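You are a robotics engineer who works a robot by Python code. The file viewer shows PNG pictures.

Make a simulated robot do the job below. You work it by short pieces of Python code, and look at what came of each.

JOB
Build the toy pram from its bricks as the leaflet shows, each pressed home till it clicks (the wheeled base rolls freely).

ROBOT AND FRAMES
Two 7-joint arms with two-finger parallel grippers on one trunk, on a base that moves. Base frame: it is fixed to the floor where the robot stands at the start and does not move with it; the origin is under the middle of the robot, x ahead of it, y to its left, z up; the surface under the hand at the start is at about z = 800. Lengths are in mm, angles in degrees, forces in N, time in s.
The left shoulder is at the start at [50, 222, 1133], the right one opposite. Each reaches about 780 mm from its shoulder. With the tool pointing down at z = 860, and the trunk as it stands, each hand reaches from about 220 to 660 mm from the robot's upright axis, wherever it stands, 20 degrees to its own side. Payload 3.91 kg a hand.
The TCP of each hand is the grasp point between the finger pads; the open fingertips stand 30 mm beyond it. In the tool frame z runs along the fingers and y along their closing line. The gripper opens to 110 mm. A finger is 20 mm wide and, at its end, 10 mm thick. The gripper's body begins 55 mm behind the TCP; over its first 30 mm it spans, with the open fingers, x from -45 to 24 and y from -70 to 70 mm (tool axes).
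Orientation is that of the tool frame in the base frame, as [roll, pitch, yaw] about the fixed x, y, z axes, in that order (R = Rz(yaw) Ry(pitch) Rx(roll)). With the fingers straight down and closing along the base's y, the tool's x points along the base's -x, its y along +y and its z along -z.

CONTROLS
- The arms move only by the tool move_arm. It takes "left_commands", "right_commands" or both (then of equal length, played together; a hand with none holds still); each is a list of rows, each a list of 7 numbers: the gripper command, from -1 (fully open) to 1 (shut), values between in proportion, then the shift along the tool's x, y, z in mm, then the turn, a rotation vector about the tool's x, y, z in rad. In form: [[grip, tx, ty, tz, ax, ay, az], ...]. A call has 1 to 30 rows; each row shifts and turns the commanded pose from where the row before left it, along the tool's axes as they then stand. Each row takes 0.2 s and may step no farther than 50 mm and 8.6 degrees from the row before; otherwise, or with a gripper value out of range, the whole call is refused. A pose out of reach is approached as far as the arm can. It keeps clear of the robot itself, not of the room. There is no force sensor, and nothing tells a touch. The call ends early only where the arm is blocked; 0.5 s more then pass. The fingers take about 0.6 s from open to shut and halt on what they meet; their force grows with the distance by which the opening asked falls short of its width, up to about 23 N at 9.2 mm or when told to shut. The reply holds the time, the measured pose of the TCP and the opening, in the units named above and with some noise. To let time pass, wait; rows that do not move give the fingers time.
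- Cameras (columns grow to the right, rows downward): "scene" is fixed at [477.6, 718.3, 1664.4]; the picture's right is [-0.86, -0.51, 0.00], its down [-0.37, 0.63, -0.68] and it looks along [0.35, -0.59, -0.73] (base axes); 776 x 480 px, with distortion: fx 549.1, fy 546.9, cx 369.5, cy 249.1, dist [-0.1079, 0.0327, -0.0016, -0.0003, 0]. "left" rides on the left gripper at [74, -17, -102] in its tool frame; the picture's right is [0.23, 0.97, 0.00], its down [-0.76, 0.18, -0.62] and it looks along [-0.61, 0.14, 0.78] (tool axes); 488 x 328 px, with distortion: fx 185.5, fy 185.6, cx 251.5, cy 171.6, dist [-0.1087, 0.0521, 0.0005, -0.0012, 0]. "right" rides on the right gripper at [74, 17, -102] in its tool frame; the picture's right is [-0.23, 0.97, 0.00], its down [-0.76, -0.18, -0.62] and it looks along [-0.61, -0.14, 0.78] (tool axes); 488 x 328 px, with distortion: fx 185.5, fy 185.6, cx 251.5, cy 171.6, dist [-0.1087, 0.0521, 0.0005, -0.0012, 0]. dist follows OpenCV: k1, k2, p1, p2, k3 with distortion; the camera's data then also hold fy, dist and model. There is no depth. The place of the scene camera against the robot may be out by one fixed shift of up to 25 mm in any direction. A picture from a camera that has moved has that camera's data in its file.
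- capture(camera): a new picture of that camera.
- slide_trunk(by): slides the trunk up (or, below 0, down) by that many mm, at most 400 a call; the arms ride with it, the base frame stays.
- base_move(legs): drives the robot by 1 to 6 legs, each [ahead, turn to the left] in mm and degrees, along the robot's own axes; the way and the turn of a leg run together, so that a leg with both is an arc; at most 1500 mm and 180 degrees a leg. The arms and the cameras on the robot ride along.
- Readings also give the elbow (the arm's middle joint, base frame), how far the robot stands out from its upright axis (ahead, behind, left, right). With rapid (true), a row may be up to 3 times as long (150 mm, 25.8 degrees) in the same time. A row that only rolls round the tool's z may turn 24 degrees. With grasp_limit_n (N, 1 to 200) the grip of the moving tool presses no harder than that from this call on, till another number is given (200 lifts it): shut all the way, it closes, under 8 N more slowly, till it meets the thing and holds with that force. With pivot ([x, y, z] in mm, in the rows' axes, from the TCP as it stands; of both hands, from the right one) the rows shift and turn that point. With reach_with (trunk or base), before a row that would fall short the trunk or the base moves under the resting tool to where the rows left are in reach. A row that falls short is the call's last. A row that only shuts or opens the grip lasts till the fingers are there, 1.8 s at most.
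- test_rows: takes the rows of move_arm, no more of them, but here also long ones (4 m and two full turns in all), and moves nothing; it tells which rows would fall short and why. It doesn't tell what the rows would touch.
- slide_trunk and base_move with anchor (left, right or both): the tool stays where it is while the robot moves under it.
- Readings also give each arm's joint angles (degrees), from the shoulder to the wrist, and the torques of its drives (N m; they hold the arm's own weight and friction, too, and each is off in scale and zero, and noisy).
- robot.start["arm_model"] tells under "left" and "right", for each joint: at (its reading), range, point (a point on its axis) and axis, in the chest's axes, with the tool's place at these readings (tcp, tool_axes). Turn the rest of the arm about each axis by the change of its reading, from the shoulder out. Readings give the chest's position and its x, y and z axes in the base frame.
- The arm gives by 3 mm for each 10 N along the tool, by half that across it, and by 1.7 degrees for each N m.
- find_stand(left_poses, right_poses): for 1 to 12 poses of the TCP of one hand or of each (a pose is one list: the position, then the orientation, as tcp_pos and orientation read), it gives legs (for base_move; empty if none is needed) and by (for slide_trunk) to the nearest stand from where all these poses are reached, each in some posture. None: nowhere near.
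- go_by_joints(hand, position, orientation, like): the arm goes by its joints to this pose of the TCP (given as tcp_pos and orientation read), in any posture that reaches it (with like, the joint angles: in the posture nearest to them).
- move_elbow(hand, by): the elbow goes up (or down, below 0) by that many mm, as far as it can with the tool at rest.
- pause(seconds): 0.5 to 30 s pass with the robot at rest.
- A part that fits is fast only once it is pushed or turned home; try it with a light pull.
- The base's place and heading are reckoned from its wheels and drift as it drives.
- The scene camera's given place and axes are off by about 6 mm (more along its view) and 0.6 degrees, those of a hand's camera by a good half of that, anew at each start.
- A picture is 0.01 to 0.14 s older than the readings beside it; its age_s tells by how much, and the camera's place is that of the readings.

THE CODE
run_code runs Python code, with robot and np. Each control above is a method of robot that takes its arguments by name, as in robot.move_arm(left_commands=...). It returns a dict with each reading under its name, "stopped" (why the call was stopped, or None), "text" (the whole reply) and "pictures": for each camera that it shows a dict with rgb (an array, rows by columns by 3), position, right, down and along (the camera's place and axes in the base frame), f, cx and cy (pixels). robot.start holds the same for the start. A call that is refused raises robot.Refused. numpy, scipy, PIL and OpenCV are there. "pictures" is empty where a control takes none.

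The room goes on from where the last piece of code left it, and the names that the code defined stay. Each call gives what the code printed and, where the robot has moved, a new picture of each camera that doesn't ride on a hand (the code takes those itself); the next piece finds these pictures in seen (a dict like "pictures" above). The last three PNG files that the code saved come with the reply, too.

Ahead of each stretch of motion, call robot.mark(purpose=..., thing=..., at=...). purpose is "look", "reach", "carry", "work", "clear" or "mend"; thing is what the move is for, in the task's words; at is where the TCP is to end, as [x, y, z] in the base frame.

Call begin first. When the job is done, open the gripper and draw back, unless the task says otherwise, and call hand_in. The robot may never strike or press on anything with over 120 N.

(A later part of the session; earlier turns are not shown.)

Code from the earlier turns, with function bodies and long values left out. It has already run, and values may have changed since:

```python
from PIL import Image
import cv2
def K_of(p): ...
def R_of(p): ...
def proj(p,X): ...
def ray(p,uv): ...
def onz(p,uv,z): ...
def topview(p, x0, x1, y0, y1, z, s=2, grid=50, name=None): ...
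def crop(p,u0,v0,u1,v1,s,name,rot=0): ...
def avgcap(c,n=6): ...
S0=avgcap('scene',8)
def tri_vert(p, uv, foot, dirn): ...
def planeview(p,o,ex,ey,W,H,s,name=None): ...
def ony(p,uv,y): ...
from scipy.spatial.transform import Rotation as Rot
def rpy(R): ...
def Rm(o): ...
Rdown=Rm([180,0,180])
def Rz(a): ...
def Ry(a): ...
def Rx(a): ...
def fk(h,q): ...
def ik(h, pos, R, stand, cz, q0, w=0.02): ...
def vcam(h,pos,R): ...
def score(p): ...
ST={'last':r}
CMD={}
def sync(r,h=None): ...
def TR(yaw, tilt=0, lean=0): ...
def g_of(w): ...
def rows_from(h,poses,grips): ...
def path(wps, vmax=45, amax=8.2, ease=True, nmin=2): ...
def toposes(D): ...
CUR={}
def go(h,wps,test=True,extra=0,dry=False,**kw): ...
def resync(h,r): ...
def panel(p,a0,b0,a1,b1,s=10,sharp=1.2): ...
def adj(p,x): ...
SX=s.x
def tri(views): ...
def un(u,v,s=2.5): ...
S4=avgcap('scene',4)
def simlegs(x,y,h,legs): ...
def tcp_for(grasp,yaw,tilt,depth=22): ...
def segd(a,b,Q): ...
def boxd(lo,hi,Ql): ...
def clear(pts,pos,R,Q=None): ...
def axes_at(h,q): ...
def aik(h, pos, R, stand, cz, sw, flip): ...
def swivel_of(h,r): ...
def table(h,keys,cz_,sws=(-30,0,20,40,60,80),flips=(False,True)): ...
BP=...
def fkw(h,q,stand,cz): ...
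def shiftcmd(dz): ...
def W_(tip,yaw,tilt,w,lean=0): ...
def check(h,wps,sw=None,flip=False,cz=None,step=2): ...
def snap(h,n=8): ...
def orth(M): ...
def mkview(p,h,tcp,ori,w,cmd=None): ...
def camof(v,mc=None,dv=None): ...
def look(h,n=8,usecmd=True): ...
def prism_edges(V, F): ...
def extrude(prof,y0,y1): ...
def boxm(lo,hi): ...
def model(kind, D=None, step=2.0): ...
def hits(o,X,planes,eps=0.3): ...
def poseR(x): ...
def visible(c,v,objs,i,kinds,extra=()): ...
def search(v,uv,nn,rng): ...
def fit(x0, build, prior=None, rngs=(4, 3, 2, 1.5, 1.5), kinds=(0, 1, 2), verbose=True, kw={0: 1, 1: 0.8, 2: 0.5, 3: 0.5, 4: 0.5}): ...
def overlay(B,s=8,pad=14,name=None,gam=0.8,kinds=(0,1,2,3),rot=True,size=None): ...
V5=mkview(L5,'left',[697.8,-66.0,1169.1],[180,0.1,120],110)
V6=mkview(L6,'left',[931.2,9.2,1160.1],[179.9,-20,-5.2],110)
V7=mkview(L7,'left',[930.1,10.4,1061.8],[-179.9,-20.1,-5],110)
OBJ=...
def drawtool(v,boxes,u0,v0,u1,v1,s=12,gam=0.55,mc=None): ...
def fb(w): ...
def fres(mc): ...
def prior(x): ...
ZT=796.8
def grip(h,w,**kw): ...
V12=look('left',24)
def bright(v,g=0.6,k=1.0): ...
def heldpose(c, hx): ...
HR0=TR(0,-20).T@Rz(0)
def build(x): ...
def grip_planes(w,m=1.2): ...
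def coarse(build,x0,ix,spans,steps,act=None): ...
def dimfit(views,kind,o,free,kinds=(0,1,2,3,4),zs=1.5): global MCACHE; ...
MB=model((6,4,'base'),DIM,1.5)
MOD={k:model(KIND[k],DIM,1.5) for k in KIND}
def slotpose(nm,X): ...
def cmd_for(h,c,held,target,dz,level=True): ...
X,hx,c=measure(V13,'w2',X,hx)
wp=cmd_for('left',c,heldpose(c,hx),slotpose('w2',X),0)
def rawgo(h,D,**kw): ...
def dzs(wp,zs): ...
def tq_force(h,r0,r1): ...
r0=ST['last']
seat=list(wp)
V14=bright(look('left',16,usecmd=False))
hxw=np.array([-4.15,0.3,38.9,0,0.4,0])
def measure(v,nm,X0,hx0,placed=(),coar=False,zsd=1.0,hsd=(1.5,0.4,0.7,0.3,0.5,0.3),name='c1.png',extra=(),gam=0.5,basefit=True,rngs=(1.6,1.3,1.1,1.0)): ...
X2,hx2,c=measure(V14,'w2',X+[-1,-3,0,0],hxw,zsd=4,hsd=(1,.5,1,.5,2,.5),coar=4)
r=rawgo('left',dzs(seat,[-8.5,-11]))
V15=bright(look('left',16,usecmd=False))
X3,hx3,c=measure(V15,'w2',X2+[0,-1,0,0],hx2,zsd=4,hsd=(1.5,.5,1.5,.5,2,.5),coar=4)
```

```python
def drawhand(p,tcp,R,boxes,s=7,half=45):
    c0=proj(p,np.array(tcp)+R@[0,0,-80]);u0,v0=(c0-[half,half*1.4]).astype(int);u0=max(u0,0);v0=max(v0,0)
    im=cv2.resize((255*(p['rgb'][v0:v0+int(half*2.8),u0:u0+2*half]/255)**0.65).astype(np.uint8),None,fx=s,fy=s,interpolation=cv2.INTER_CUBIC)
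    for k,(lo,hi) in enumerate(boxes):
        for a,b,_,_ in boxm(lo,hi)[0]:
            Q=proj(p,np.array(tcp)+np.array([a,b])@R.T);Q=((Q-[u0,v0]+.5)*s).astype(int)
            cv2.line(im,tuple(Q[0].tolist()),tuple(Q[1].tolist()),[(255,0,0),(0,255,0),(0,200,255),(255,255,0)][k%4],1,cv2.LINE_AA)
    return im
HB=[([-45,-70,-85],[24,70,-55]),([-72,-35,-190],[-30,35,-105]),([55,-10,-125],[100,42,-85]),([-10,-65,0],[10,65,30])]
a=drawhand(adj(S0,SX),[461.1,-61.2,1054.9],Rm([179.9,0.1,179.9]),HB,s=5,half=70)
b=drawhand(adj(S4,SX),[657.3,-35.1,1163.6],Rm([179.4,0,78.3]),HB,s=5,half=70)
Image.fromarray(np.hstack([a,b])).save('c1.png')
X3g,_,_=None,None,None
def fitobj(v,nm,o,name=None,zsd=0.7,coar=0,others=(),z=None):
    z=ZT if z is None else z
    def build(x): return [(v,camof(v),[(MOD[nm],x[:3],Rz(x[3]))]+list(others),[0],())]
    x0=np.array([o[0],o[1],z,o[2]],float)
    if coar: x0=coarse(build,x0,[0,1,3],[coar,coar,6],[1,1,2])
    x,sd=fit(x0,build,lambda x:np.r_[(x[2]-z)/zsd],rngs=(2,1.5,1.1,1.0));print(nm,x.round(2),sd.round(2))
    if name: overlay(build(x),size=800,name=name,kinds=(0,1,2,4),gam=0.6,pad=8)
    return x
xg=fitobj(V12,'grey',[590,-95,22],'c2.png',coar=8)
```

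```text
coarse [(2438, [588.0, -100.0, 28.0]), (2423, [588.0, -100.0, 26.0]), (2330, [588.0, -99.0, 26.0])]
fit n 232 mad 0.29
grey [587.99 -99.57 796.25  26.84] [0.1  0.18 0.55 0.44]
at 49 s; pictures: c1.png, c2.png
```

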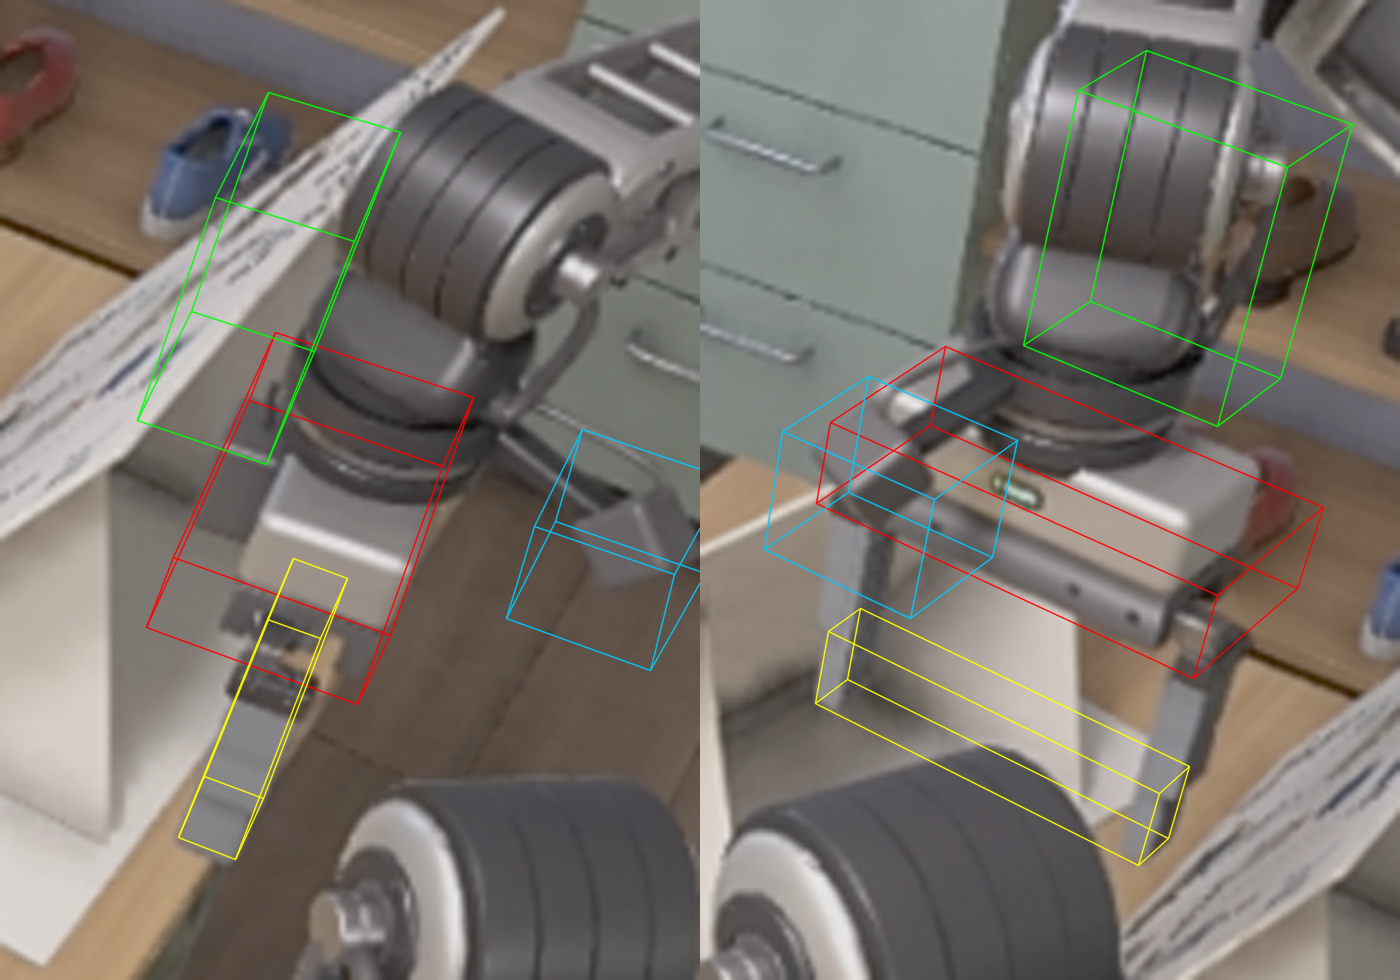

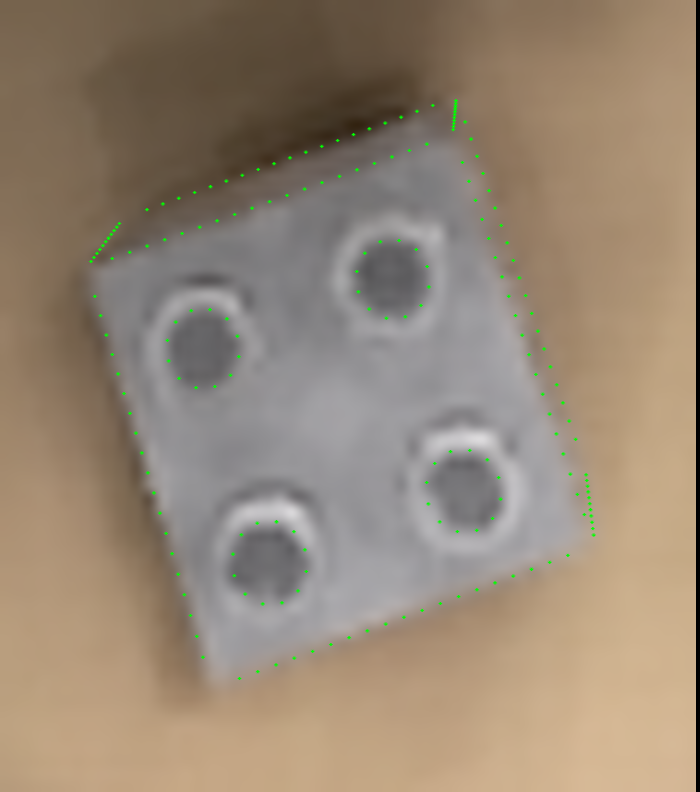

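```python
OBJ['grey']=[588.0,-99.6,26.8]
robot.mark(purpose='carry',thing='wheeled base',at=[655,12,868])
r=rawgo('left',dzs(seat,[-3,4,10.5]));print('force',tq_force('left',r0,r))
V16=bright(look('left',12));V16['lin']*=2
X4,hx4,c=measure(V16,'w2',X2+[0,3.5,7,0],hx2,zsd=6,hsd=(1.5,.5,1.5,.5,2,.5),coar=4);cmd_for('left',c,heldpose(c,hx4),slotpose('w2',X4),0);print(V16['raw'][0])
```

```text
cmd [575.8  -2.2 876.  -95.7 -19.5  -0.4] meas [575.9, -3.0, 876.7] [179.6, -19.2, -95.8] w 30.7 tq [7.55, 0.99, 4.16, 3.1, -0.22, -0.04, 0.04]
force [-1.05 -2.41 -1.77]
coarse [(2477, [576.4, 3.9, 83.6]), (2438, [576.4, 4.6, 83.6]), (2206, [575.7, 4.6, 83.6])]
fit n 450 mad 0.3
pram [576.47   4.19 836.57  83.7 ] [0.12 0.09 0.38 0.18] held [-3.96  0.29 38.97  0.1   1.55  0.02] [0.35 0.21 0.56 0.42 0.68 0.38]
brick minus slot [ 0.05 -0.46  1.82] rot needed [ 0.84 -0.33 -0.43]
[[576.9   -4.19 876.68]
 [575.9   -3.   876.7 ]
 [575.8   -2.17 876.04]]
at 50 s; pictures: scene, c1.png
```

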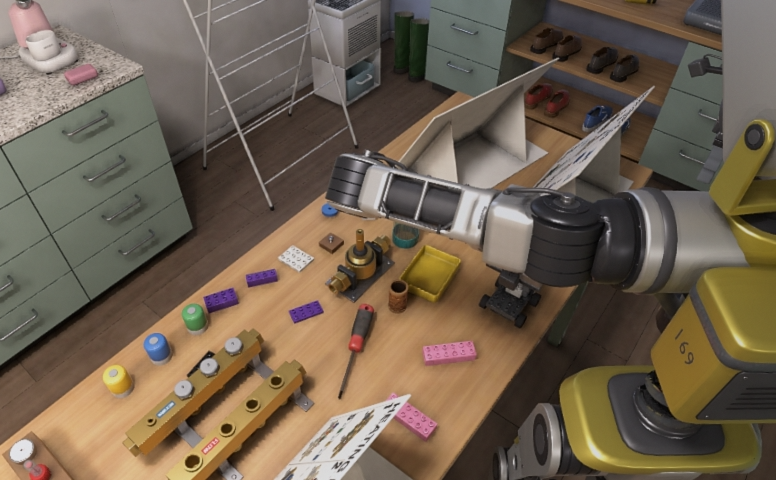

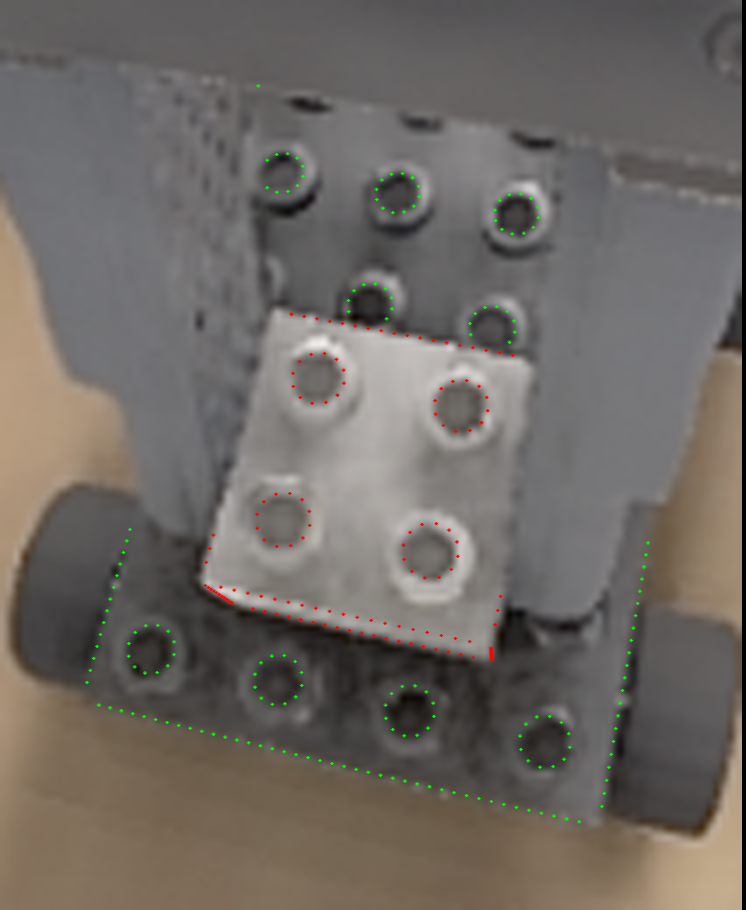

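```python
def cyl(x,y,r,z0,z1,n=16):
    return np.array([[x+rr*np.cos(a),y+rr*np.sin(a),z] for z in np.linspace(z0,z1,max(2,int((z1-z0)/8))) for a in np.linspace(0,2*np.pi,n,endpoint=False) for rr in ([r] if z<z1 else [r,r/2,0])])
c7=camof(V7);c12=camof(V12);c6=camof(V6)
print('bowl',onz(c7,[un(545,393)],805),tri([(c7,un(522,345)),(camof(V5),un(452,487))]))
print('filter',onz(c12,[un(980,915,3)],857),onz(c12,[un(900,833,3)],797))
print('tray',onz(c12,[un(1100,700,3),un(1425,740,3)],818))
print('manifold',tri([(c7,un(1128,560)),(camof(V5),un(10,10))])[0]*0, onz(c7,[un(1128,560),un(1165,532),un(1165,592)],850))
OBST={'bowl':np.r_[cyl(854,-57,29,797,895),cyl(854,-57,18,895,918)],'filter':cyl(654,-101,18,797,860),'dirty':cyl(765,115,18,797,860),
 'valve':np.r_[cyl(882,83,33,797,880),cyl(882,83,8,880,930),cyl(876,40,28,797,865),cyl(888,126,28,797,865),cyl(872,15,18,797,850),cyl(892,150,18,797,850)],
 'green':cyl(1085,365,24,797,862),'blue':cyl(1098,455,24,797,862),
 'manif':np.vstack([cyl(940+0.14*(y-380),y,22,797,895 if y>395 else 875) for y in range(370,640,15)]+[cyl(835+0.14*(y-380),y,22,797,890) for y in range(380,640,15)]),
 'tray':np.array([[x_,y_,822] for x_ in np.linspace(710,803,12) for y_ in np.linspace(-50,78,14)],float)}
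OBST.update(BP)
def handboxes(h,w):
    sy=-17 if h=='left' else 17
    return [([-25,-57,-112],[25,57,-55]),([-46,-32,-122],[-24,32,-62]),([58,sy-19,-128],[97,sy+19,-92]),([30,sy-10,-145],[70,sy+10,-110]),
      ([-10,w/2,0],[10,w/2+10,30]),([-10,-w/2-10,0],[10,-w/2,30]),([-11,w/2,-58],[11,w/2+16,5]),([-11,-w/2-16,-58],[11,-w/2,5])]
def clear2(h,pts,pos,R,w,obst=None):
    out={}
    for k,Q in (obst or OBST).items():
        Ql=(Q-pos)@R
        d=min([boxd(lo,hi,Ql) for lo,hi in handboxes(h,w)]+[segd(pos-112*R[:,2],pos-190*R[:,2],Q)-46,np.linalg.norm(Q-pts[5],axis=1).min()-62,segd(pts[1],pts[3],Q)-60,segd(pts[3],pts[5],Q)-52])
        out[k]=round(d)
    return sorted(out.items(),key=lambda t:t[1])[:2]
def check(h,wps,step=1,cz=None,start=None,q=None,**kw):
    r=ST['last'];cz=cz or r['chest position'][2];st=(r['chest position'][0],r['chest position'][1],r['robot x, y, heading'][2])
    q=q if q is not None else r[h+'_joint angles'];D=path([start or CUR[h]]+[list(w) for w in wps],**kw)
    for i,d in enumerate(D):
        q,e,pts=ik(h,d[:3],TR(*d[3:6]),st,cz,q);w=max((1-d[6])*55,30)
        if i%step==0 or i==len(D)-1: print(d[:5].round(),q.round(),'e',round(e,1),'elb',pts[3].round(),clear2(h,pts,d[:3],TR(*d[3:6]),w))
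    return q
wps=[[600,2,877,-94.6,-19.8,-0.2,1],[650,11.5,875.5,-92.2,-20.1,0,1],[654.6,12.4,867.2,-92,-20.1,0,1]]
check('left',wps,vmax=25)
r=go('left',wps,vmax=25);print(r['left_tcp_pos'],r['left_orientation'],tq_force('left',r0,r))
robot.mark(purpose='clear',thing='white 2x2 brick',at=[655,12,868])
r=grip('left',52)
V17=bright(look('left',12));V17['lin']*=2
X,_,c=measure(V17,None,[655,20,828.5,87.6],hx2,placed=['w2'],zsd=3,coar=4)
```

```text
bowl [[847.82 -57.49 805.  ]] (array([850.99, -57.34, 913.74]), [[2.2, 0.1], [1.0, -1.4]])
filter [[655.32 -97.91 857.  ]] [[652.07 -97.66 797.  ]]
tray [[709.5  -46.21 818.  ]
 [795.63 -43.17 818.  ]]
manifold [ 0. -0.  0.] [[936.03 346.95 850.  ]
 [915.01 370.08 850.  ]
 [951.67 359.4  850.  ]]
[586.  -0. 877. -95. -20.] [  74.   60. -120.  136. -148.   56.   59.] e 0.0 elb [ 801.  222. 1178.] [('filter', 73), ('valve', 83)]
[607.   3. 877. -94. -20.] [  75.   65. -121.  135. -146.   53.   56.] e 0.0 elb [ 802.  242. 1186.] [('filter', 68), ('tray', 81)]
[628.   7. 877. -93. -20.] [  77.   68. -122.  134. -144.   50.   52.] e 0.0 elb [ 801.  261. 1194.] [('tray', 62), ('filter', 69)]
[649.  11. 876. -92. -20.] [  78.   72. -122.  132. -142.   47.   48.] e 0.0 elb [ 800.  277. 1199.] [('tray', 42), ('filter', 75)]
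[655.  12. 867. -92. -20.] [  77.   72. -123.  130. -143.   46.   48.] e 0.0 elb [ 800.  277. 1198.] [('tray', 33), ('filter', 77)]
[654.9, 12.2, 866.9] [-179.9, -20.1, -92.1] [ 0.25 -0.79 -2.19]
coarse [(7584, [653.1, 17.4, 87.6]), (6826, [653.1, 16.7, 87.6]), (6312, [653.8, 16.7, 87.6])]
fit n 674 mad 0.47
pram [653.26  17.43 828.12  86.9 ] [0.09 0.07 0.31 0.14] held [-4.01  0.3  39.    0.07  1.48 -0.01] [1.5 0.4 0.7 0.3 0.5 0.3]
at 52 s; pictures: scene, c1.png
```

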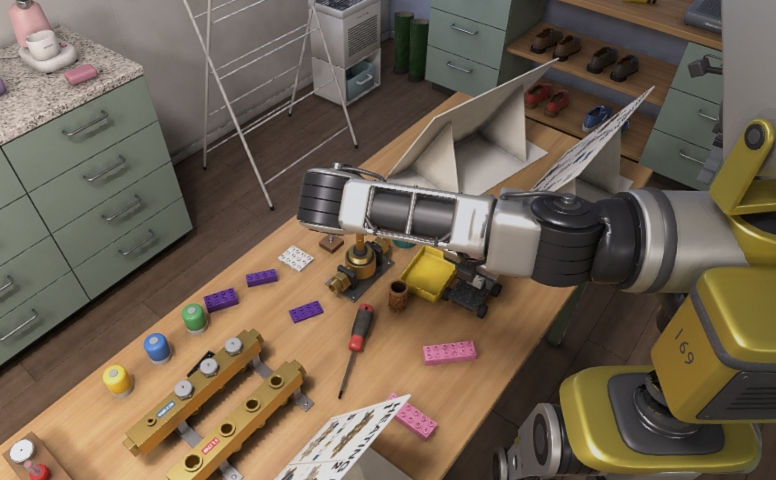

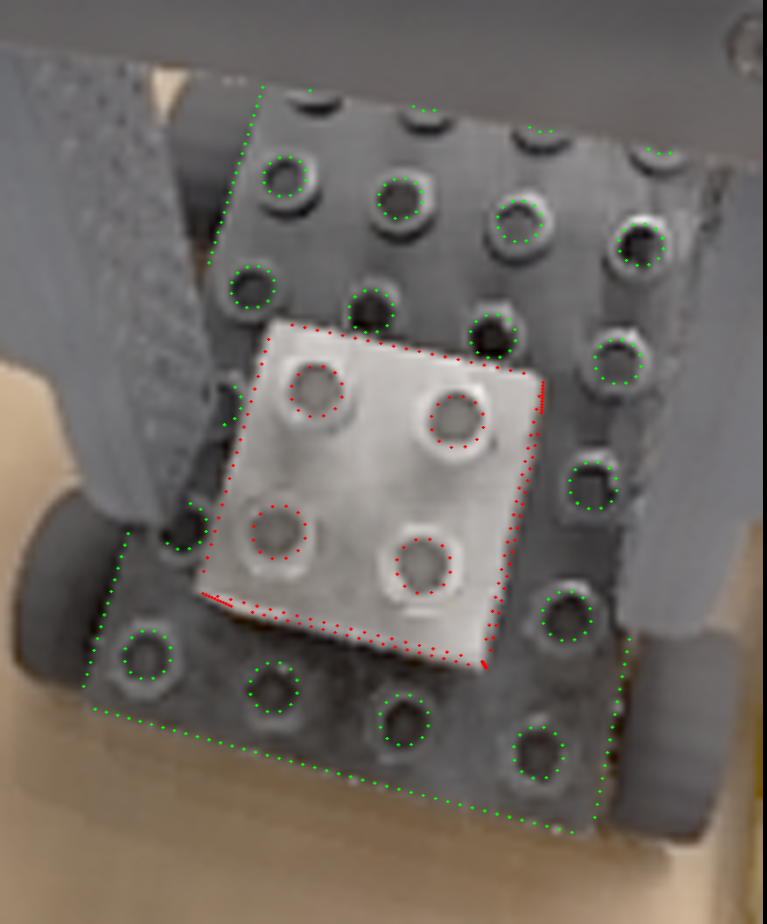

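```python
OBST['bowl']=np.r_[cyl(850,-57,29,797,895),cyl(850,-57,18,895,918)];OBST['filter']=cyl(654,-98,18,797,860)
XP=X.copy()
wps=[W_([662,2,872],-91,-20,52),W_([760,5,915],-80,-17,52),W_([870,-5,935],-66,-12,52),W_([955,-66,895],-57,-9,52),W_([964.5,-81,846],-56.8,-8,52)]
q=check('left',wps)
check('left',[W_([964.3,-81.3,805.5],-56.8,-8,50)],start=wps[-1],q=q);
```

```text
[658.  12. 888. -92. -20.] [  79.   75. -120.  133. -138.   48.   44.] e 0.0 elb [ 798.  291. 1204.] [('tray', 38), ('filter', 76)]
[684.  13. 919. -88. -19.] [  84.   80. -117.  133. -127.   51.   37.] e 0.0 elb [ 792.  315. 1216.] [('tray', 65), ('filter', 80)]
[724.  13. 934. -84. -18.] [  87.   83. -115.  129. -118.   53.   30.] e 0.0 elb [ 787.  331. 1222.] [('bowl', 77), ('tray', 80)]
[765.  14. 945. -79. -17.] [  90.   85. -113.  123. -110.   56.   25.] e 0.0 elb [ 785.  337. 1225.] [('bowl', 53), ('tray', 92)]
[805.  11. 956. -74. -15.] [  92.   84. -111.  116. -104.   59.   21.] e 0.0 elb [ 787.  333. 1227.] [('bowl', 44), ('tray', 102)]
[847.   5. 963. -69. -13.] [  93.   81. -110.  107.  -99.   62.   19.] e 0.0 elb [ 792.  319. 1229.] [('bowl', 31), ('pram', 105)]
[887.  -7. 962. -64. -11.] [  93.   76. -109.   95.  -94.   63.   17.] e 0.0 elb [ 798.  294. 1230.] [('bowl', 18), ('pram', 110)]
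[920. -30. 951. -60. -10.] [  90.   69. -109.   82.  -90.   62.   14.] e 0.0 elb [ 804.  256. 1227.] [('bowl', 21), ('pram', 104)]
[947. -56. 932. -57.  -9.] [  86.   60. -107.   68.  -85.   61.   10.] e 0.0 elb [ 805.  211. 1215.] [('bowl', 38), ('pram', 81)]
[961. -73. 896. -57.  -8.] [  80.   52. -106.   54.  -81.   59.    4.] e 0.0 elb [ 798.  173. 1193.] [('bowl', 43), ('pram', 69)]
[962. -78. 876. -57.  -8.] [  77.   49. -105.   48.  -80.   57.    2.] e 0.0 elb [ 793.  159. 1180.] [('bowl', 36), ('pram', 66)]
[962. -78. 855. -57.  -8.] [  74.   47. -105.   45.  -78.   56.   -0.] e 0.0 elb [ 788.  151. 1168.] [('bowl', 27), ('pram', 68)]
[962. -78. 835. -57.  -8.] [  71.   44. -104.   40.  -77.   54.   -3.] e 0.0 elb [ 782.  141. 1154.] [('bowl', 23), ('pram', 70)]
at 52 s; pictures: none, as the robot has not moved
```

```python
wps=[W_([662,2,872],-91,-20,52),W_([760,8,918],-80,-17,52),W_([875,3,942],-66,-12,52),W_([957,-62,898],-57,-9,52),W_([964.5,-81,842],-56.8,-8,52)]
robot.mark(purpose='reach',thing='white 2x2 brick',at=[962,-78,835])
r=go('left',wps);print(r['left_tcp_pos'],r['left_orientation'],CMD['left'][0])
V18=look('left',10);xo=fitobj(V18,'w1',[964,-80.7,33],'c1.png',zsd=2,coar=3)
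crop(V18,0,0,488,328,2,'c2.png',rot=180)
```

```text
[962.0, -78.2, 874.2] [-180.0, -8.1, -56.7] [962.21 -77.51 871.71]
coarse [(2333, [964.0, -80.7, 33.0]), (2219, [964.0, -80.7, 35.0]), (2154, [964.0, -80.7, 31.0])]
fit n 189 mad 0.19
w1 [963.25 -80.59 794.86  33.4 ] [0.22 0.16 0.73 0.48]
at 54 s; pictures: scene, c1.png, c2.png
```

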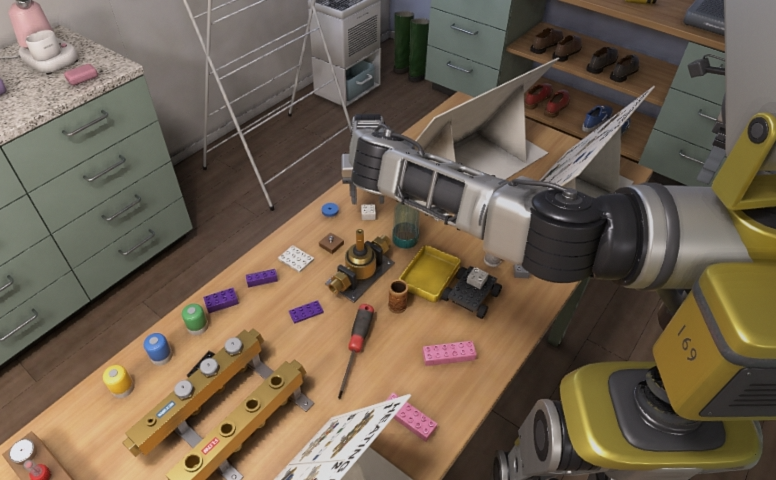

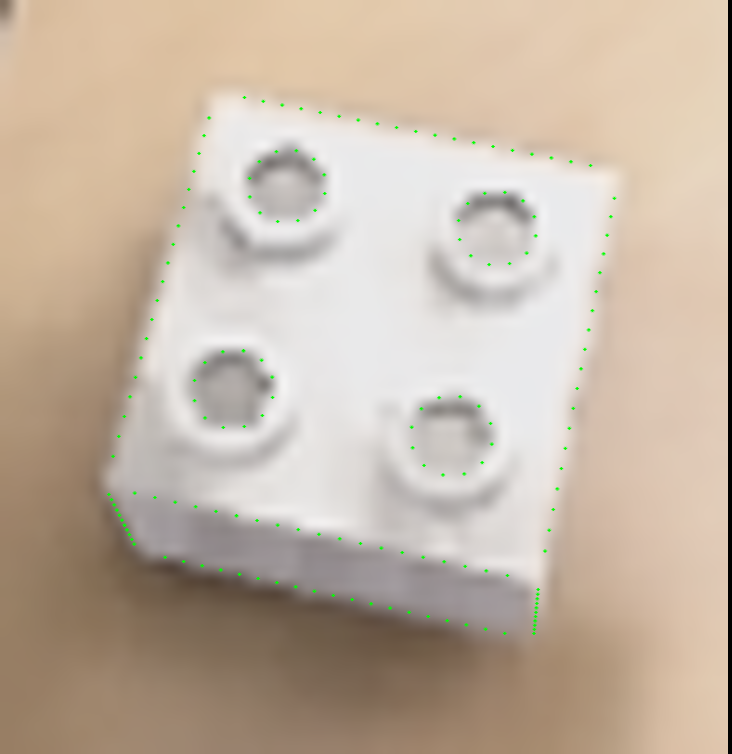

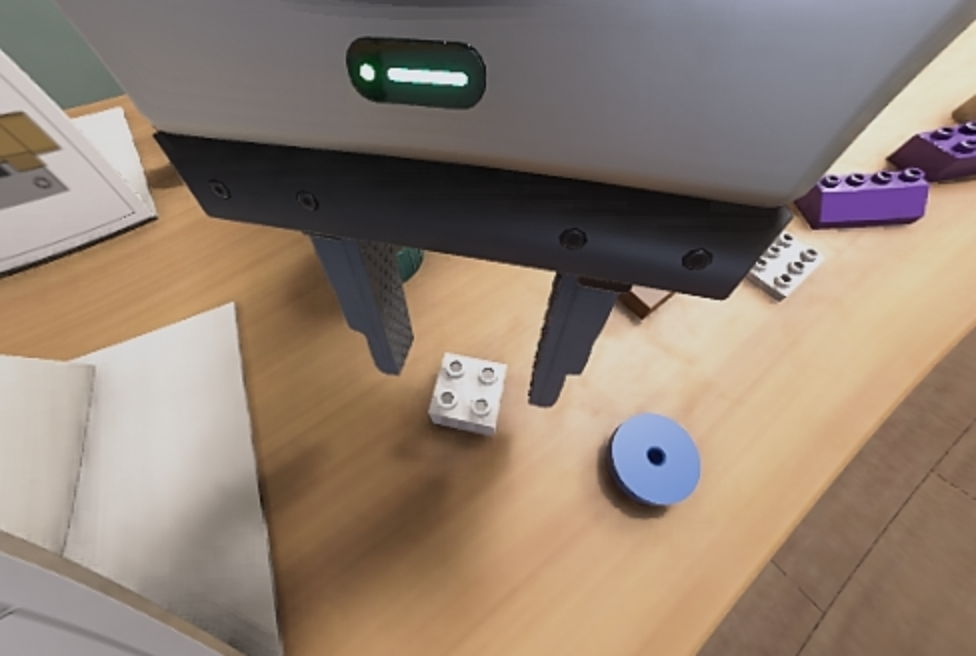

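```python
def grasp_wp(h,v,xo,yaw,tilt,tiph,w,dx=0):
    c=camof(v);R=TR(yaw,tilt);tip=np.array(xo[:3])+[0,0,tiph]+Rz(yaw)@[dx,0,0]
    p=tip-30*R[:,2]+(CMD[h][0]-c['tcp'])
    dy=Rot.from_matrix(CMD[h][1]@c['Rt'].T).as_euler('ZYX',degrees=True)[0]
    return list(p)+[yaw+dy,tilt,0,g_of(w)]
def held_init(v,xo,byaw):
    # brick pose in the tool frame at the grasp
    global HR0
    c=camof(v);HR0=c['Rt'].T@Rz(byaw)
    # fingers square the brick: its y axis follows the tool's
    yb=min([HR0[:,0],HR0[:,1],-HR0[:,0],-HR0[:,1]],key=lambda a:-a[1]);ax=np.cross(yb,[0,1,0]);HR0=Rot.from_rotvec(ax).as_matrix()@HR0
    t=c['Rt'].T@(np.array(xo[:3])-c['tcp']);t[1]=0.3
    return np.r_[t,0,0,0]
def fitheld(v,nm,hx0,hsd=(1.5,0.5,1.0,0.3,0.7,0.3),name=None):
    def build(x):
        c=camof(v);return [(v,c,[(MOD[nm],)+heldpose(c,x)],[0],())]
    x,sd=fit(hx0,build,lambda x:(x-hx0)/np.array(hsd),rngs=(2.2,1.5,1.1,1.0));print('held',x.round(2),sd.round(2),'from',np.round(hx0,2))
    if name: overlay(build(x),size=800,name=name,kinds=(0,1,2,4),gam=0.6,pad=8)
    return x
def tool_for(hx,target,dz):
    tt,Rt_=target;Rh=Rot.from_rotvec(np.radians(hx[3:6])).as_matrix()@HR0
    R=Rt_@Rh.T;p=tt+[0,0,dz]-R@hx[:3];e=Rot.from_matrix(R@(Rz(180)@Rdown).T).as_euler('ZYX',degrees=True)
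    return list(p)+list(e)+[1.]
wp=grasp_wp('left',V18,xo,xo[3]-90,-8,9.3,48,dx=0.7);print(np.round(wp,2))
r=go('left',[wp],vmax=22);r=grip('left',-1);print(r['left_tcp_pos'],r['left_orientation'],r['left_grip_width'])
V19=look('left',10);hx0=held_init(V19,[xo[0],xo[1],795.8],xo[3]-90);hx=fitheld(V19,'w1',hx0,name='c1.png')
hov=tool_for(hx,slotpose('w1',XP),28);print(np.round(hov,1))
wps=[W_([962,-78,850],-57,-8,-1),W_([950,-55,905],-58,-8,-1),W_([870,3,945],-66,-8,-1),W_([745,25,915],-84,-8,-1),hov]
check('left',wps);
```

```text
[960.69 -77.43 831.38 -56.61  -8.     0.     0.13]
[961.4, -76.7, 834.1] [-179.6, -8.1, -56.7] 30.7
fit n 167 mad 0.22
held [-1.38  0.27 38.34 -0.    0.18  0.01] [0.31 0.16 0.49 0.28 0.5  0.26] from [-1.39  0.3  37.71  0.    0.    0.  ]
[654.6  37.3 894.3 -93.1  -7.9  -0.    1. ]
[961. -77. 852. -57.  -8.] [  72.   46. -103.   43.  -79.   55.   -1.] e 0.0 elb [ 785.  149. 1168.] [('bowl', 24), ('pram', 69)]
[959. -72. 893. -57.  -8.] [  78.   52. -104.   53.  -82.   58.    4.] e 0.0 elb [ 796.  171. 1193.] [('bowl', 39), ('pram', 70)]
[950. -55. 929. -58.  -8.] [  83.   59. -105.   64.  -85.   62.    8.] e 0.0 elb [ 804.  204. 1215.] [('bowl', 48), ('pram', 82)]
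[929. -31. 954. -60.  -8.] [  87.   67. -105.   78.  -89.   65.   11.] e 0.0 elb [ 805.  244. 1228.] [('bowl', 40), ('pram', 101)]
[898.  -8. 969. -63.  -8.] [  89.   74. -105.   90.  -92.   67.   14.] e 0.0 elb [ 801.  281. 1234.] [('bowl', 33), ('pram', 114)]
[861.   9. 975. -67.  -8.] [  90.   79. -105.  101.  -95.   68.   16.] e 0.0 elb [ 795.  307. 1235.] [('bowl', 38), ('pram', 107)]
[822.  18. 968. -73.  -8.] [  89.   82. -106.  110.  -98.   67.   18.] e 0.0 elb [ 791.  321. 1234.] [('bowl', 54), ('pram', 108)]
[783.  24. 958. -79.  -8.] [  88.   83. -107.  118. -102.   66.   19.] e 0.0 elb [ 789.  326. 1232.] [('bowl', 64), ('dirty', 96)]
[744.  29. 944. -84.  -8.] [  86.   82. -109.  124. -107.   64.   22.] e 0.0 elb [ 790.  323. 1229.] [('dirty', 80), ('bowl', 83)]
[706.  33. 928. -88.  -8.] [  83.   80. -111.  129. -113.   62.   26.] e 0.0 elb [ 793.  313. 1224.] [('dirty', 74), ('tray', 74)]
[671.  36. 906. -92.  -8.] [  79.   75. -113.  132. -121.   60.   33.] e 0.0 elb [ 797.  294. 1214.] [('tray', 55), ('dirty', 84)]
[655.  37. 894. -93.  -8.] [  76.   73. -114.  133. -125.   60.   36.] e 0.0 elb [ 799.  281. 1207.] [('tray', 51), ('dirty', 91)]
at 56 s; pictures: scene, c1.png
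```

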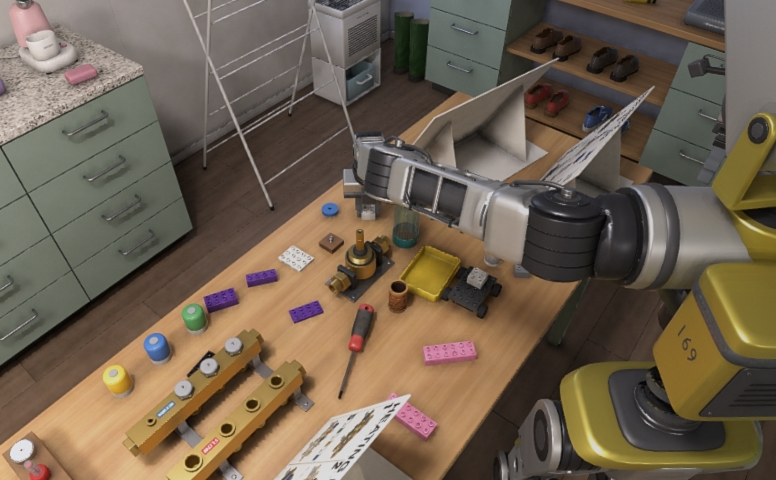

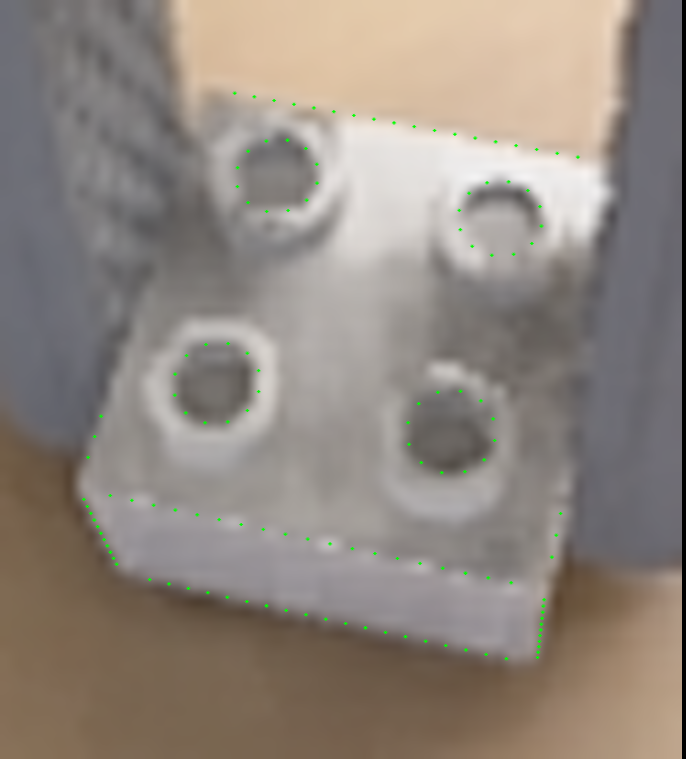

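```python
robot.mark(purpose='carry',thing='white 2x2 brick',at=[655,37,867])
hov[1]+=1
r=go('left',wps);print(r['left_tcp_pos'],r['left_orientation'],r['left_grip_width'])
def lookp(h='left',n=16,usecmd=True,k=2):
    v=bright(look(h,n,usecmd));v['lin']*=k;return v
V20=lookp();X,hx1,c=measure(V20,'w1',XP,hx,placed=['w2'],zsd=2,coar=6)
wp=cmd_for('left',c,heldpose(c,hx1),slotpose('w1',X),8);print(np.round(wp,2))
```

```text
[654.4, 37.2, 896.3] [-179.6, -7.8, -92.9] 30.7
coarse [(7040, [653.6, 17.7, 86.9]), (6453, [654.3, 17.7, 86.9]), (5946, [654.3, 17.7, 85.4])]
fit n 734 mad 0.39
pram [653.86  18.02 828.3   86.86] [0.08 0.07 0.36 0.14] held [-1.3   0.34 38.33  0.01  0.38  0.01] [0.29 0.16 0.43 0.27 0.39 0.26]
brick minus slot [-0.14 -0.33 29.53] rot needed [ 0.18  0.27 -0.23]
[654.93  38.49 872.77 -93.27  -7.72  -0.28   1.  ]
at 59 s; pictures: scene, c1.png
```

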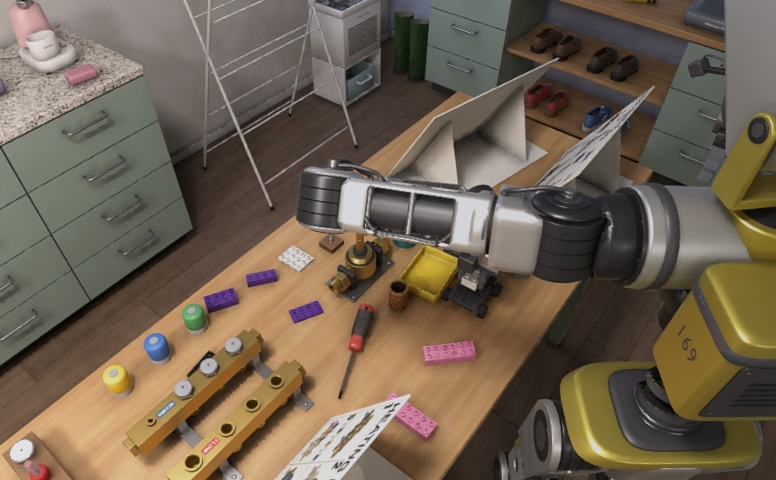

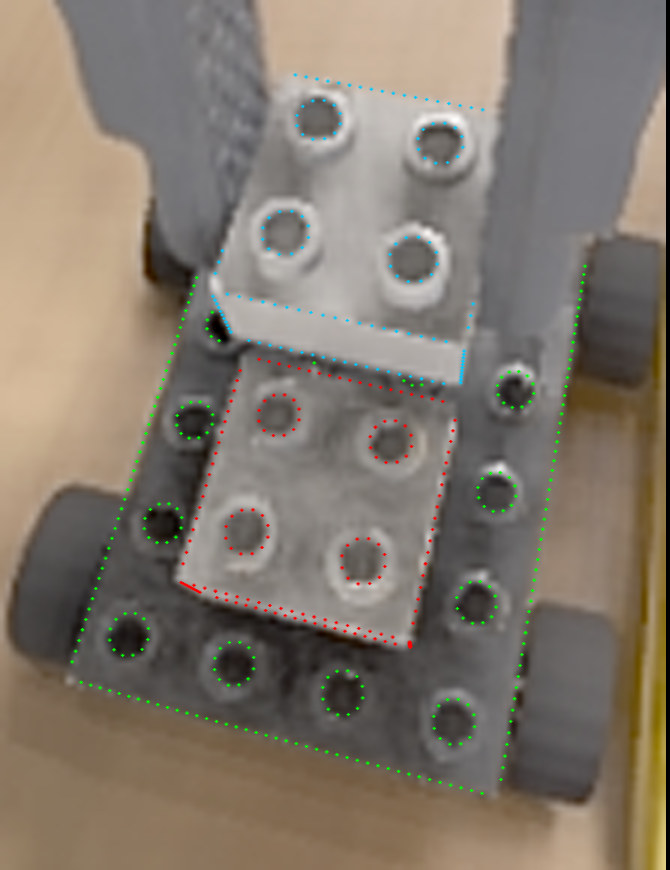

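```python
wp[1]+=0.8;mid=list(wp);mid[2]+=15;mid[1]+=0.3
r=go('left',[mid,wp],vmax=12);r0=r;print(r['left_tcp_pos'],r['left_orientation'])
V21=lookp();X,hx1,c=measure(V21,'w1',X,hx,placed=['w2'],zsd=2,coar=2.1)
seat=cmd_for('left',c,heldpose(c,hx1),slotpose('w1',X),0);print(np.round(seat,2))
```

```text
[654.9, 39.1, 871.5] [-179.8, -7.4, -93.4]
coarse [(6772, [653.9, 18.0, 86.9]), (5888, [653.9, 18.7, 86.9]), (5881, [654.6, 18.0, 86.9])]
fit n 668 mad 0.45
pram [654.02  18.17 828.33  86.86] [0.08 0.06 0.27 0.14] held [-1.2   0.33 38.26  0.    0.29  0.03] [0.35 0.19 0.49 0.28 0.44 0.27]
brick minus slot [-0.03  1.56  6.2 ] rot needed [-0.28  0.04  0.26]
[654.97  37.91 866.55 -93.01  -8.    -0.31   1.  ]
at 60 s; pictures: scene, c1.png
```

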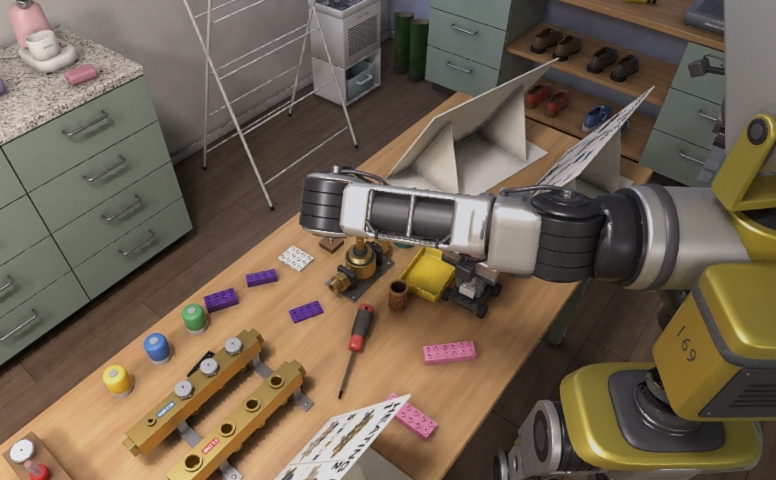

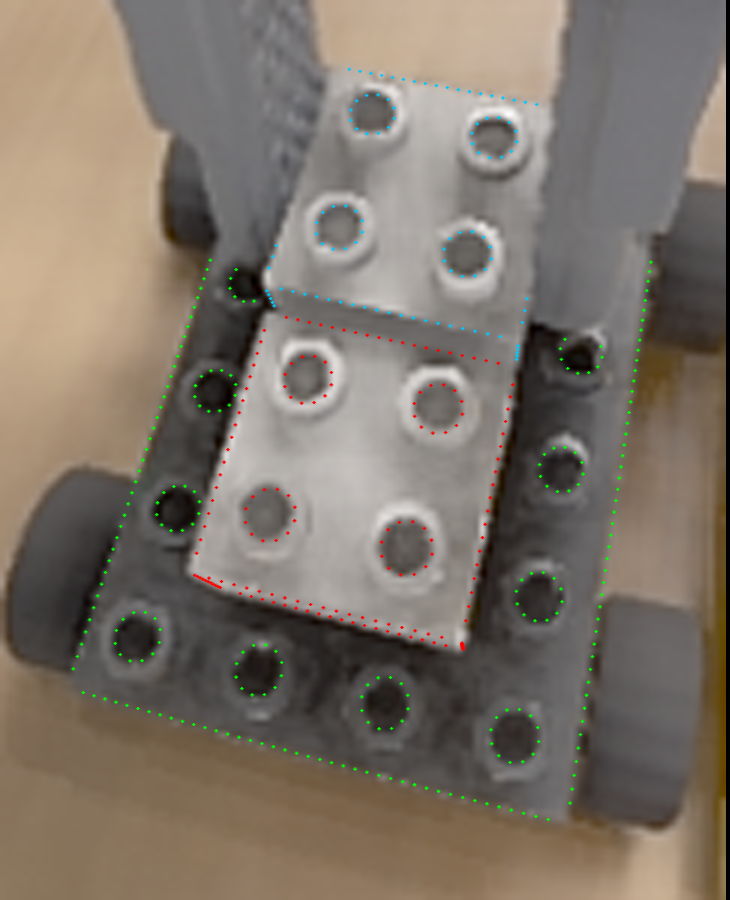

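```python
robot.mark(purpose='work',thing='white 2x2 brick',at=[round(a) for a in seat[:3]])
r=rawgo('left',dzs(seat,[5.5,3,0,-4.5,-9]));print('force',tq_force('left',r0,r))
V22=lookp(usecmd=False);X2,hx2,c=measure(V22,'w1',X+[0,-1.5,0,0],hx1,placed=['w2'],zsd=3,hsd=(1.5,.5,1.5,.5,1,.5),coar=3.5)
cmd_for('left',c,heldpose(c,hx2),slotpose('w1',X2),0);
```

```text
cmd [655.   37.9 857.5 -93.   -8.   -0.3] meas [655.2, 34.4, 867.6] [-179.8, -8.2, -92.9] w 30.7 tq [1.19, 2.44, -0.69, 0.33, 0.23, 0.29, -0.04]
force [ -0.67  -0.86 -21.53]
coarse [(6652, [654.0, 13.9, 86.9]), (5813, [654.0, 14.6, 86.9]), (5623, [653.3, 13.9, 86.9])]
fit n 679 mad 0.48
pram [654.24  14.02 828.45  86.74] [0.08 0.06 0.23 0.14] held [-0.48  0.15 37.26 -0.11  0.14  0.12] [0.57 0.25 0.68 0.45 0.73 0.39]
brick minus slot [ 0.14 -0.85  2.69] rot needed [ 0.33  0.02 -0.1 ]
at 62 s; pictures: scene, c1.png
```

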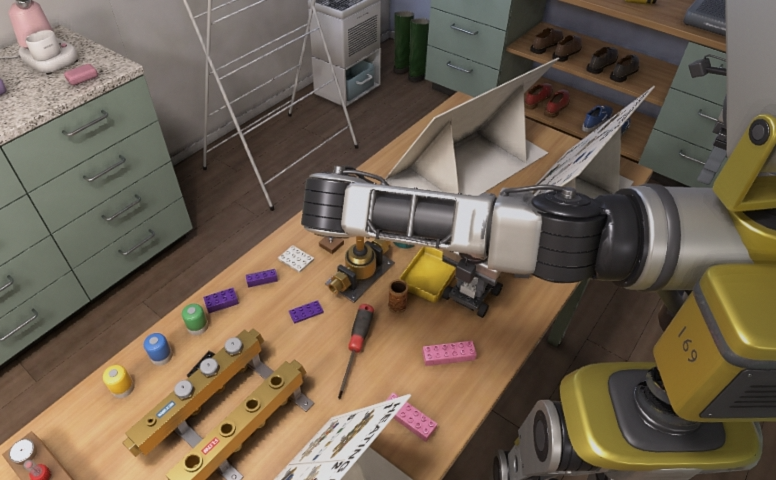

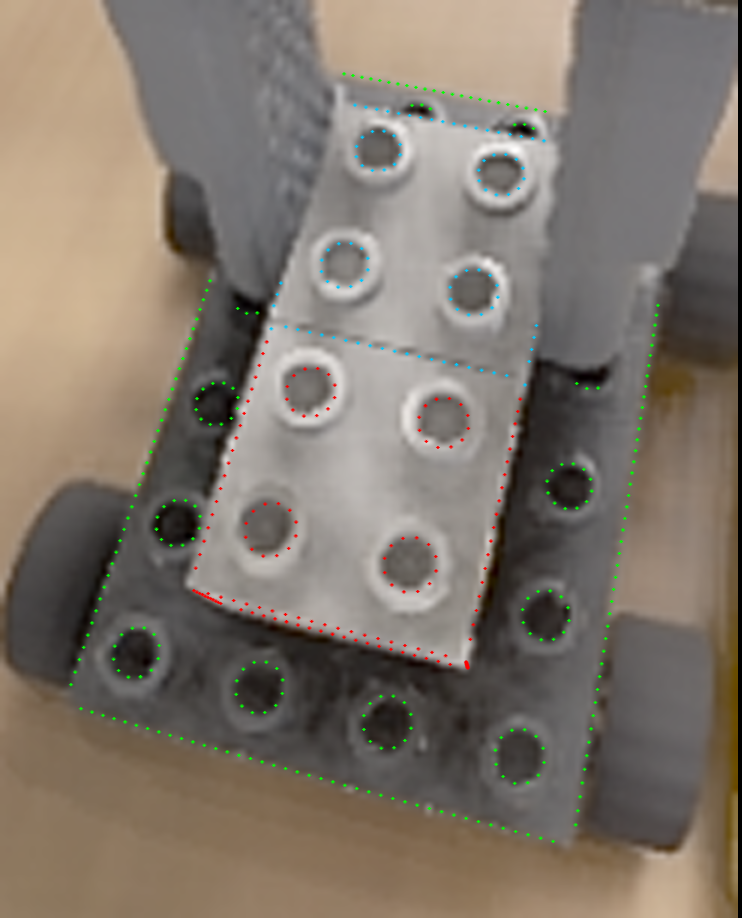

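```python
def zoom(v,Xw,half=30,s=14,gam=0.7,rot=True):
    c=camof(v);u,w=proj(c,np.array(Xw,float)).astype(int)
    u0,v0=max(u-half,0),max(w-half,0)
    im=cv2.resize((255*(v['rgbf'][v0:v0+2*half,u0:u0+2*half]/255)**gam).astype(np.uint8),None,fx=s,fy=s,interpolation=cv2.INTER_CUBIC)
    return np.ascontiguousarray(im[::-1,::-1]) if rot else im
Image.fromarray(np.hstack([zoom(V21,[654,18,850],45,8),zoom(V22,[654,14,848],45,8)])).save('c1.png')
def build(x):
    return [(V22,camof(V22),[(MOD['w2'],x[:3],Rz(x[3])),(MOD['w1'],x[4:7],Rz(x[7]))],[0,1],())]
x0=np.r_[slotpose('w2',X2)[0],X2[3],slotpose('w1',X2)[0],X2[3]]
x,sd=fit(x0,build,None,rngs=(1.5,1.2,1.0));print(x-x0,sd)
```

```text
fit n 317 mad 0.36
[ 0.37 -1.1   4.31  0.07 -0.18  0.16  1.05 -0.19] [0.1  0.1  0.46 0.36 0.24 0.6  1.23 0.67]
at 62 s; pictures: c1.png
```

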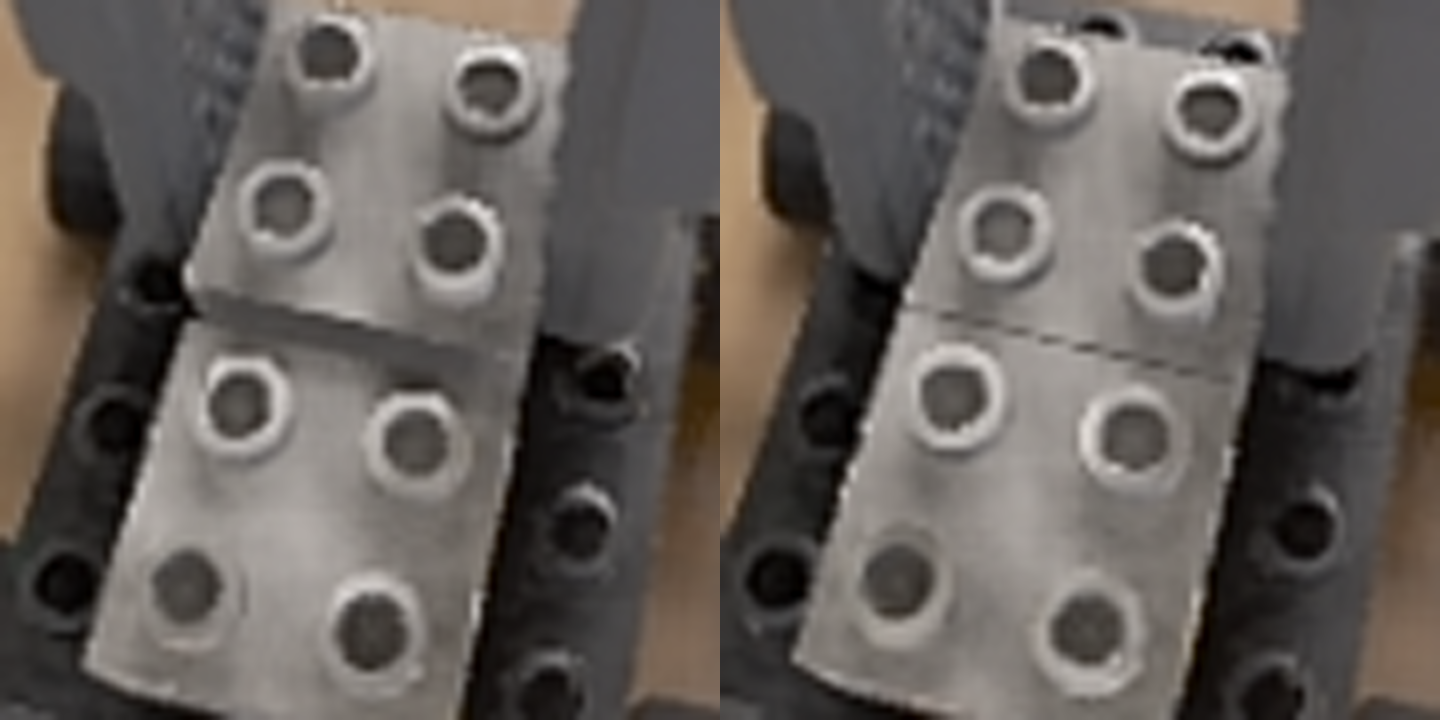

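```python
def lookp(h='left',n=16,usecmd=True,k=2.5):
    v=look(h,n,usecmd);v['lin']=v['rgbf']*k;return v
def release(h,seat,up,w,wps,**kw):
    # unload, open, then flow on along wps, all in one call
    a=list(seat);a[2]+=up;b=list(a);b[6]=g_of(w)
    D=np.r_[[a],[b],path([b]+[list(x) for x in wps],**kw)]
    ps,gs=toposes(D[:30]);t=robot.test_rows(**{h+'_commands':rows_from(h,ps,gs)})
    if 'every row' not in t['text']: print('TEST',t['text']);return None
    for i in range(0,len(D),30): out=rawgo(h,D[i:i+30].tolist())
    return out
XP=X2.copy();XP[1]+=3.5
OBJ['pk1']=[629,180,38]
wps=[W_([656,36,868],-95,-9,52),W_([655,85,872],-112,-14,54),W_([634,172,852],-138,-18,56),W_([629,180,840],-142,-18,56)]
check('left',wps,start=dzs(seat,[1])[0]);
```

```text
[656.  39. 889. -94.  -9.] [  69.   74. -108.  132. -126.   60.   33.] e 0.0 elb [ 795.  291. 1197.] [('tray', 44), ('dirty', 86)]
[ 657.   55.  900. -101.  -11.] [  70.   80. -108.  136. -126.   57.   24.] e 0.0 elb [ 788.  321. 1209.] [('tray', 50), ('dirty', 76)]
[ 658.   79.  901. -108.  -13.] [  69.   87. -110.  138. -126.   52.   12.] e 0.0 elb [ 777.  353. 1220.] [('tray', 50), ('dirty', 67)]
[ 657.  103.  901. -115.  -15.] [  67.   94. -111.  139. -124.   47.   -2.] e 0.0 elb [ 763.  380. 1231.] [('tray', 52), ('dirty', 60)]
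[ 654.  130.  897. -123.  -16.] [  64.   99. -112.  139. -121.   42.  -17.] e 0.0 elb [ 748.  403. 1244.] [('dirty', 60), ('tray', 60)]
[ 648.  157.  890. -130.  -18.] [  61.  103. -113.  138. -118.   37.  -31.] e 0.0 elb [ 737.  417. 1255.] [('dirty', 67), ('tray', 73)]
[ 641.  179.  880. -138.  -18.] [  58.  104. -115.  137. -117.   34.  -43.] e 0.0 elb [ 733.  420. 1261.] [('dirty', 79), ('tray', 88)]
[ 636.  186.  869. -142.  -18.] [  56.  103. -116.  136. -118.   33.  -46.] e 0.0 elb [ 738.  415. 1257.] [('dirty', 82), ('tray', 94)]
at 62 s; pictures: none, as the robot has not moved
```

```python
robot.mark(purpose='reach',thing='pink 2x6 brick',at=[636,186,835])
r=release('left',seat,1.2,52,wps)
V23=lookp(k=1);xo=fitobj(V23,'pk1',OBJ['pk1'],'c1.png',zsd=1.5,coar=8)
crop(V23,0,0,488,328,2.5,'c2.png',rot=180);print(r['left_joint angles'],r['left_elbow'])
```

```text
cmd [ 636.3  185.7  868.5 -142.   -18.     0. ] meas [636.7, 185.7, 867.3] [-179.9, -17.8, -142.0] w 56.1 tq [1.48, 5.09, 2.89, 3.36, 0.27, -0.14, 0.0]
coarse [(3785, [630.0, 172.0, 38.0]), (3680, [629.0, 172.0, 38.0]), (3461, [629.0, 172.0, 40.0])]
fit n 433 mad 0.27
pk1 [629.54 171.6  795.61  38.44] [0.08 0.08 0.35 0.13]
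[57.3, 103.1, -117.5, 136.0, -119.3, 32.8, -45.1] [737.4, 417.8, 1256.4]
at 64 s; pictures: scene, c1.png, c2.png
```

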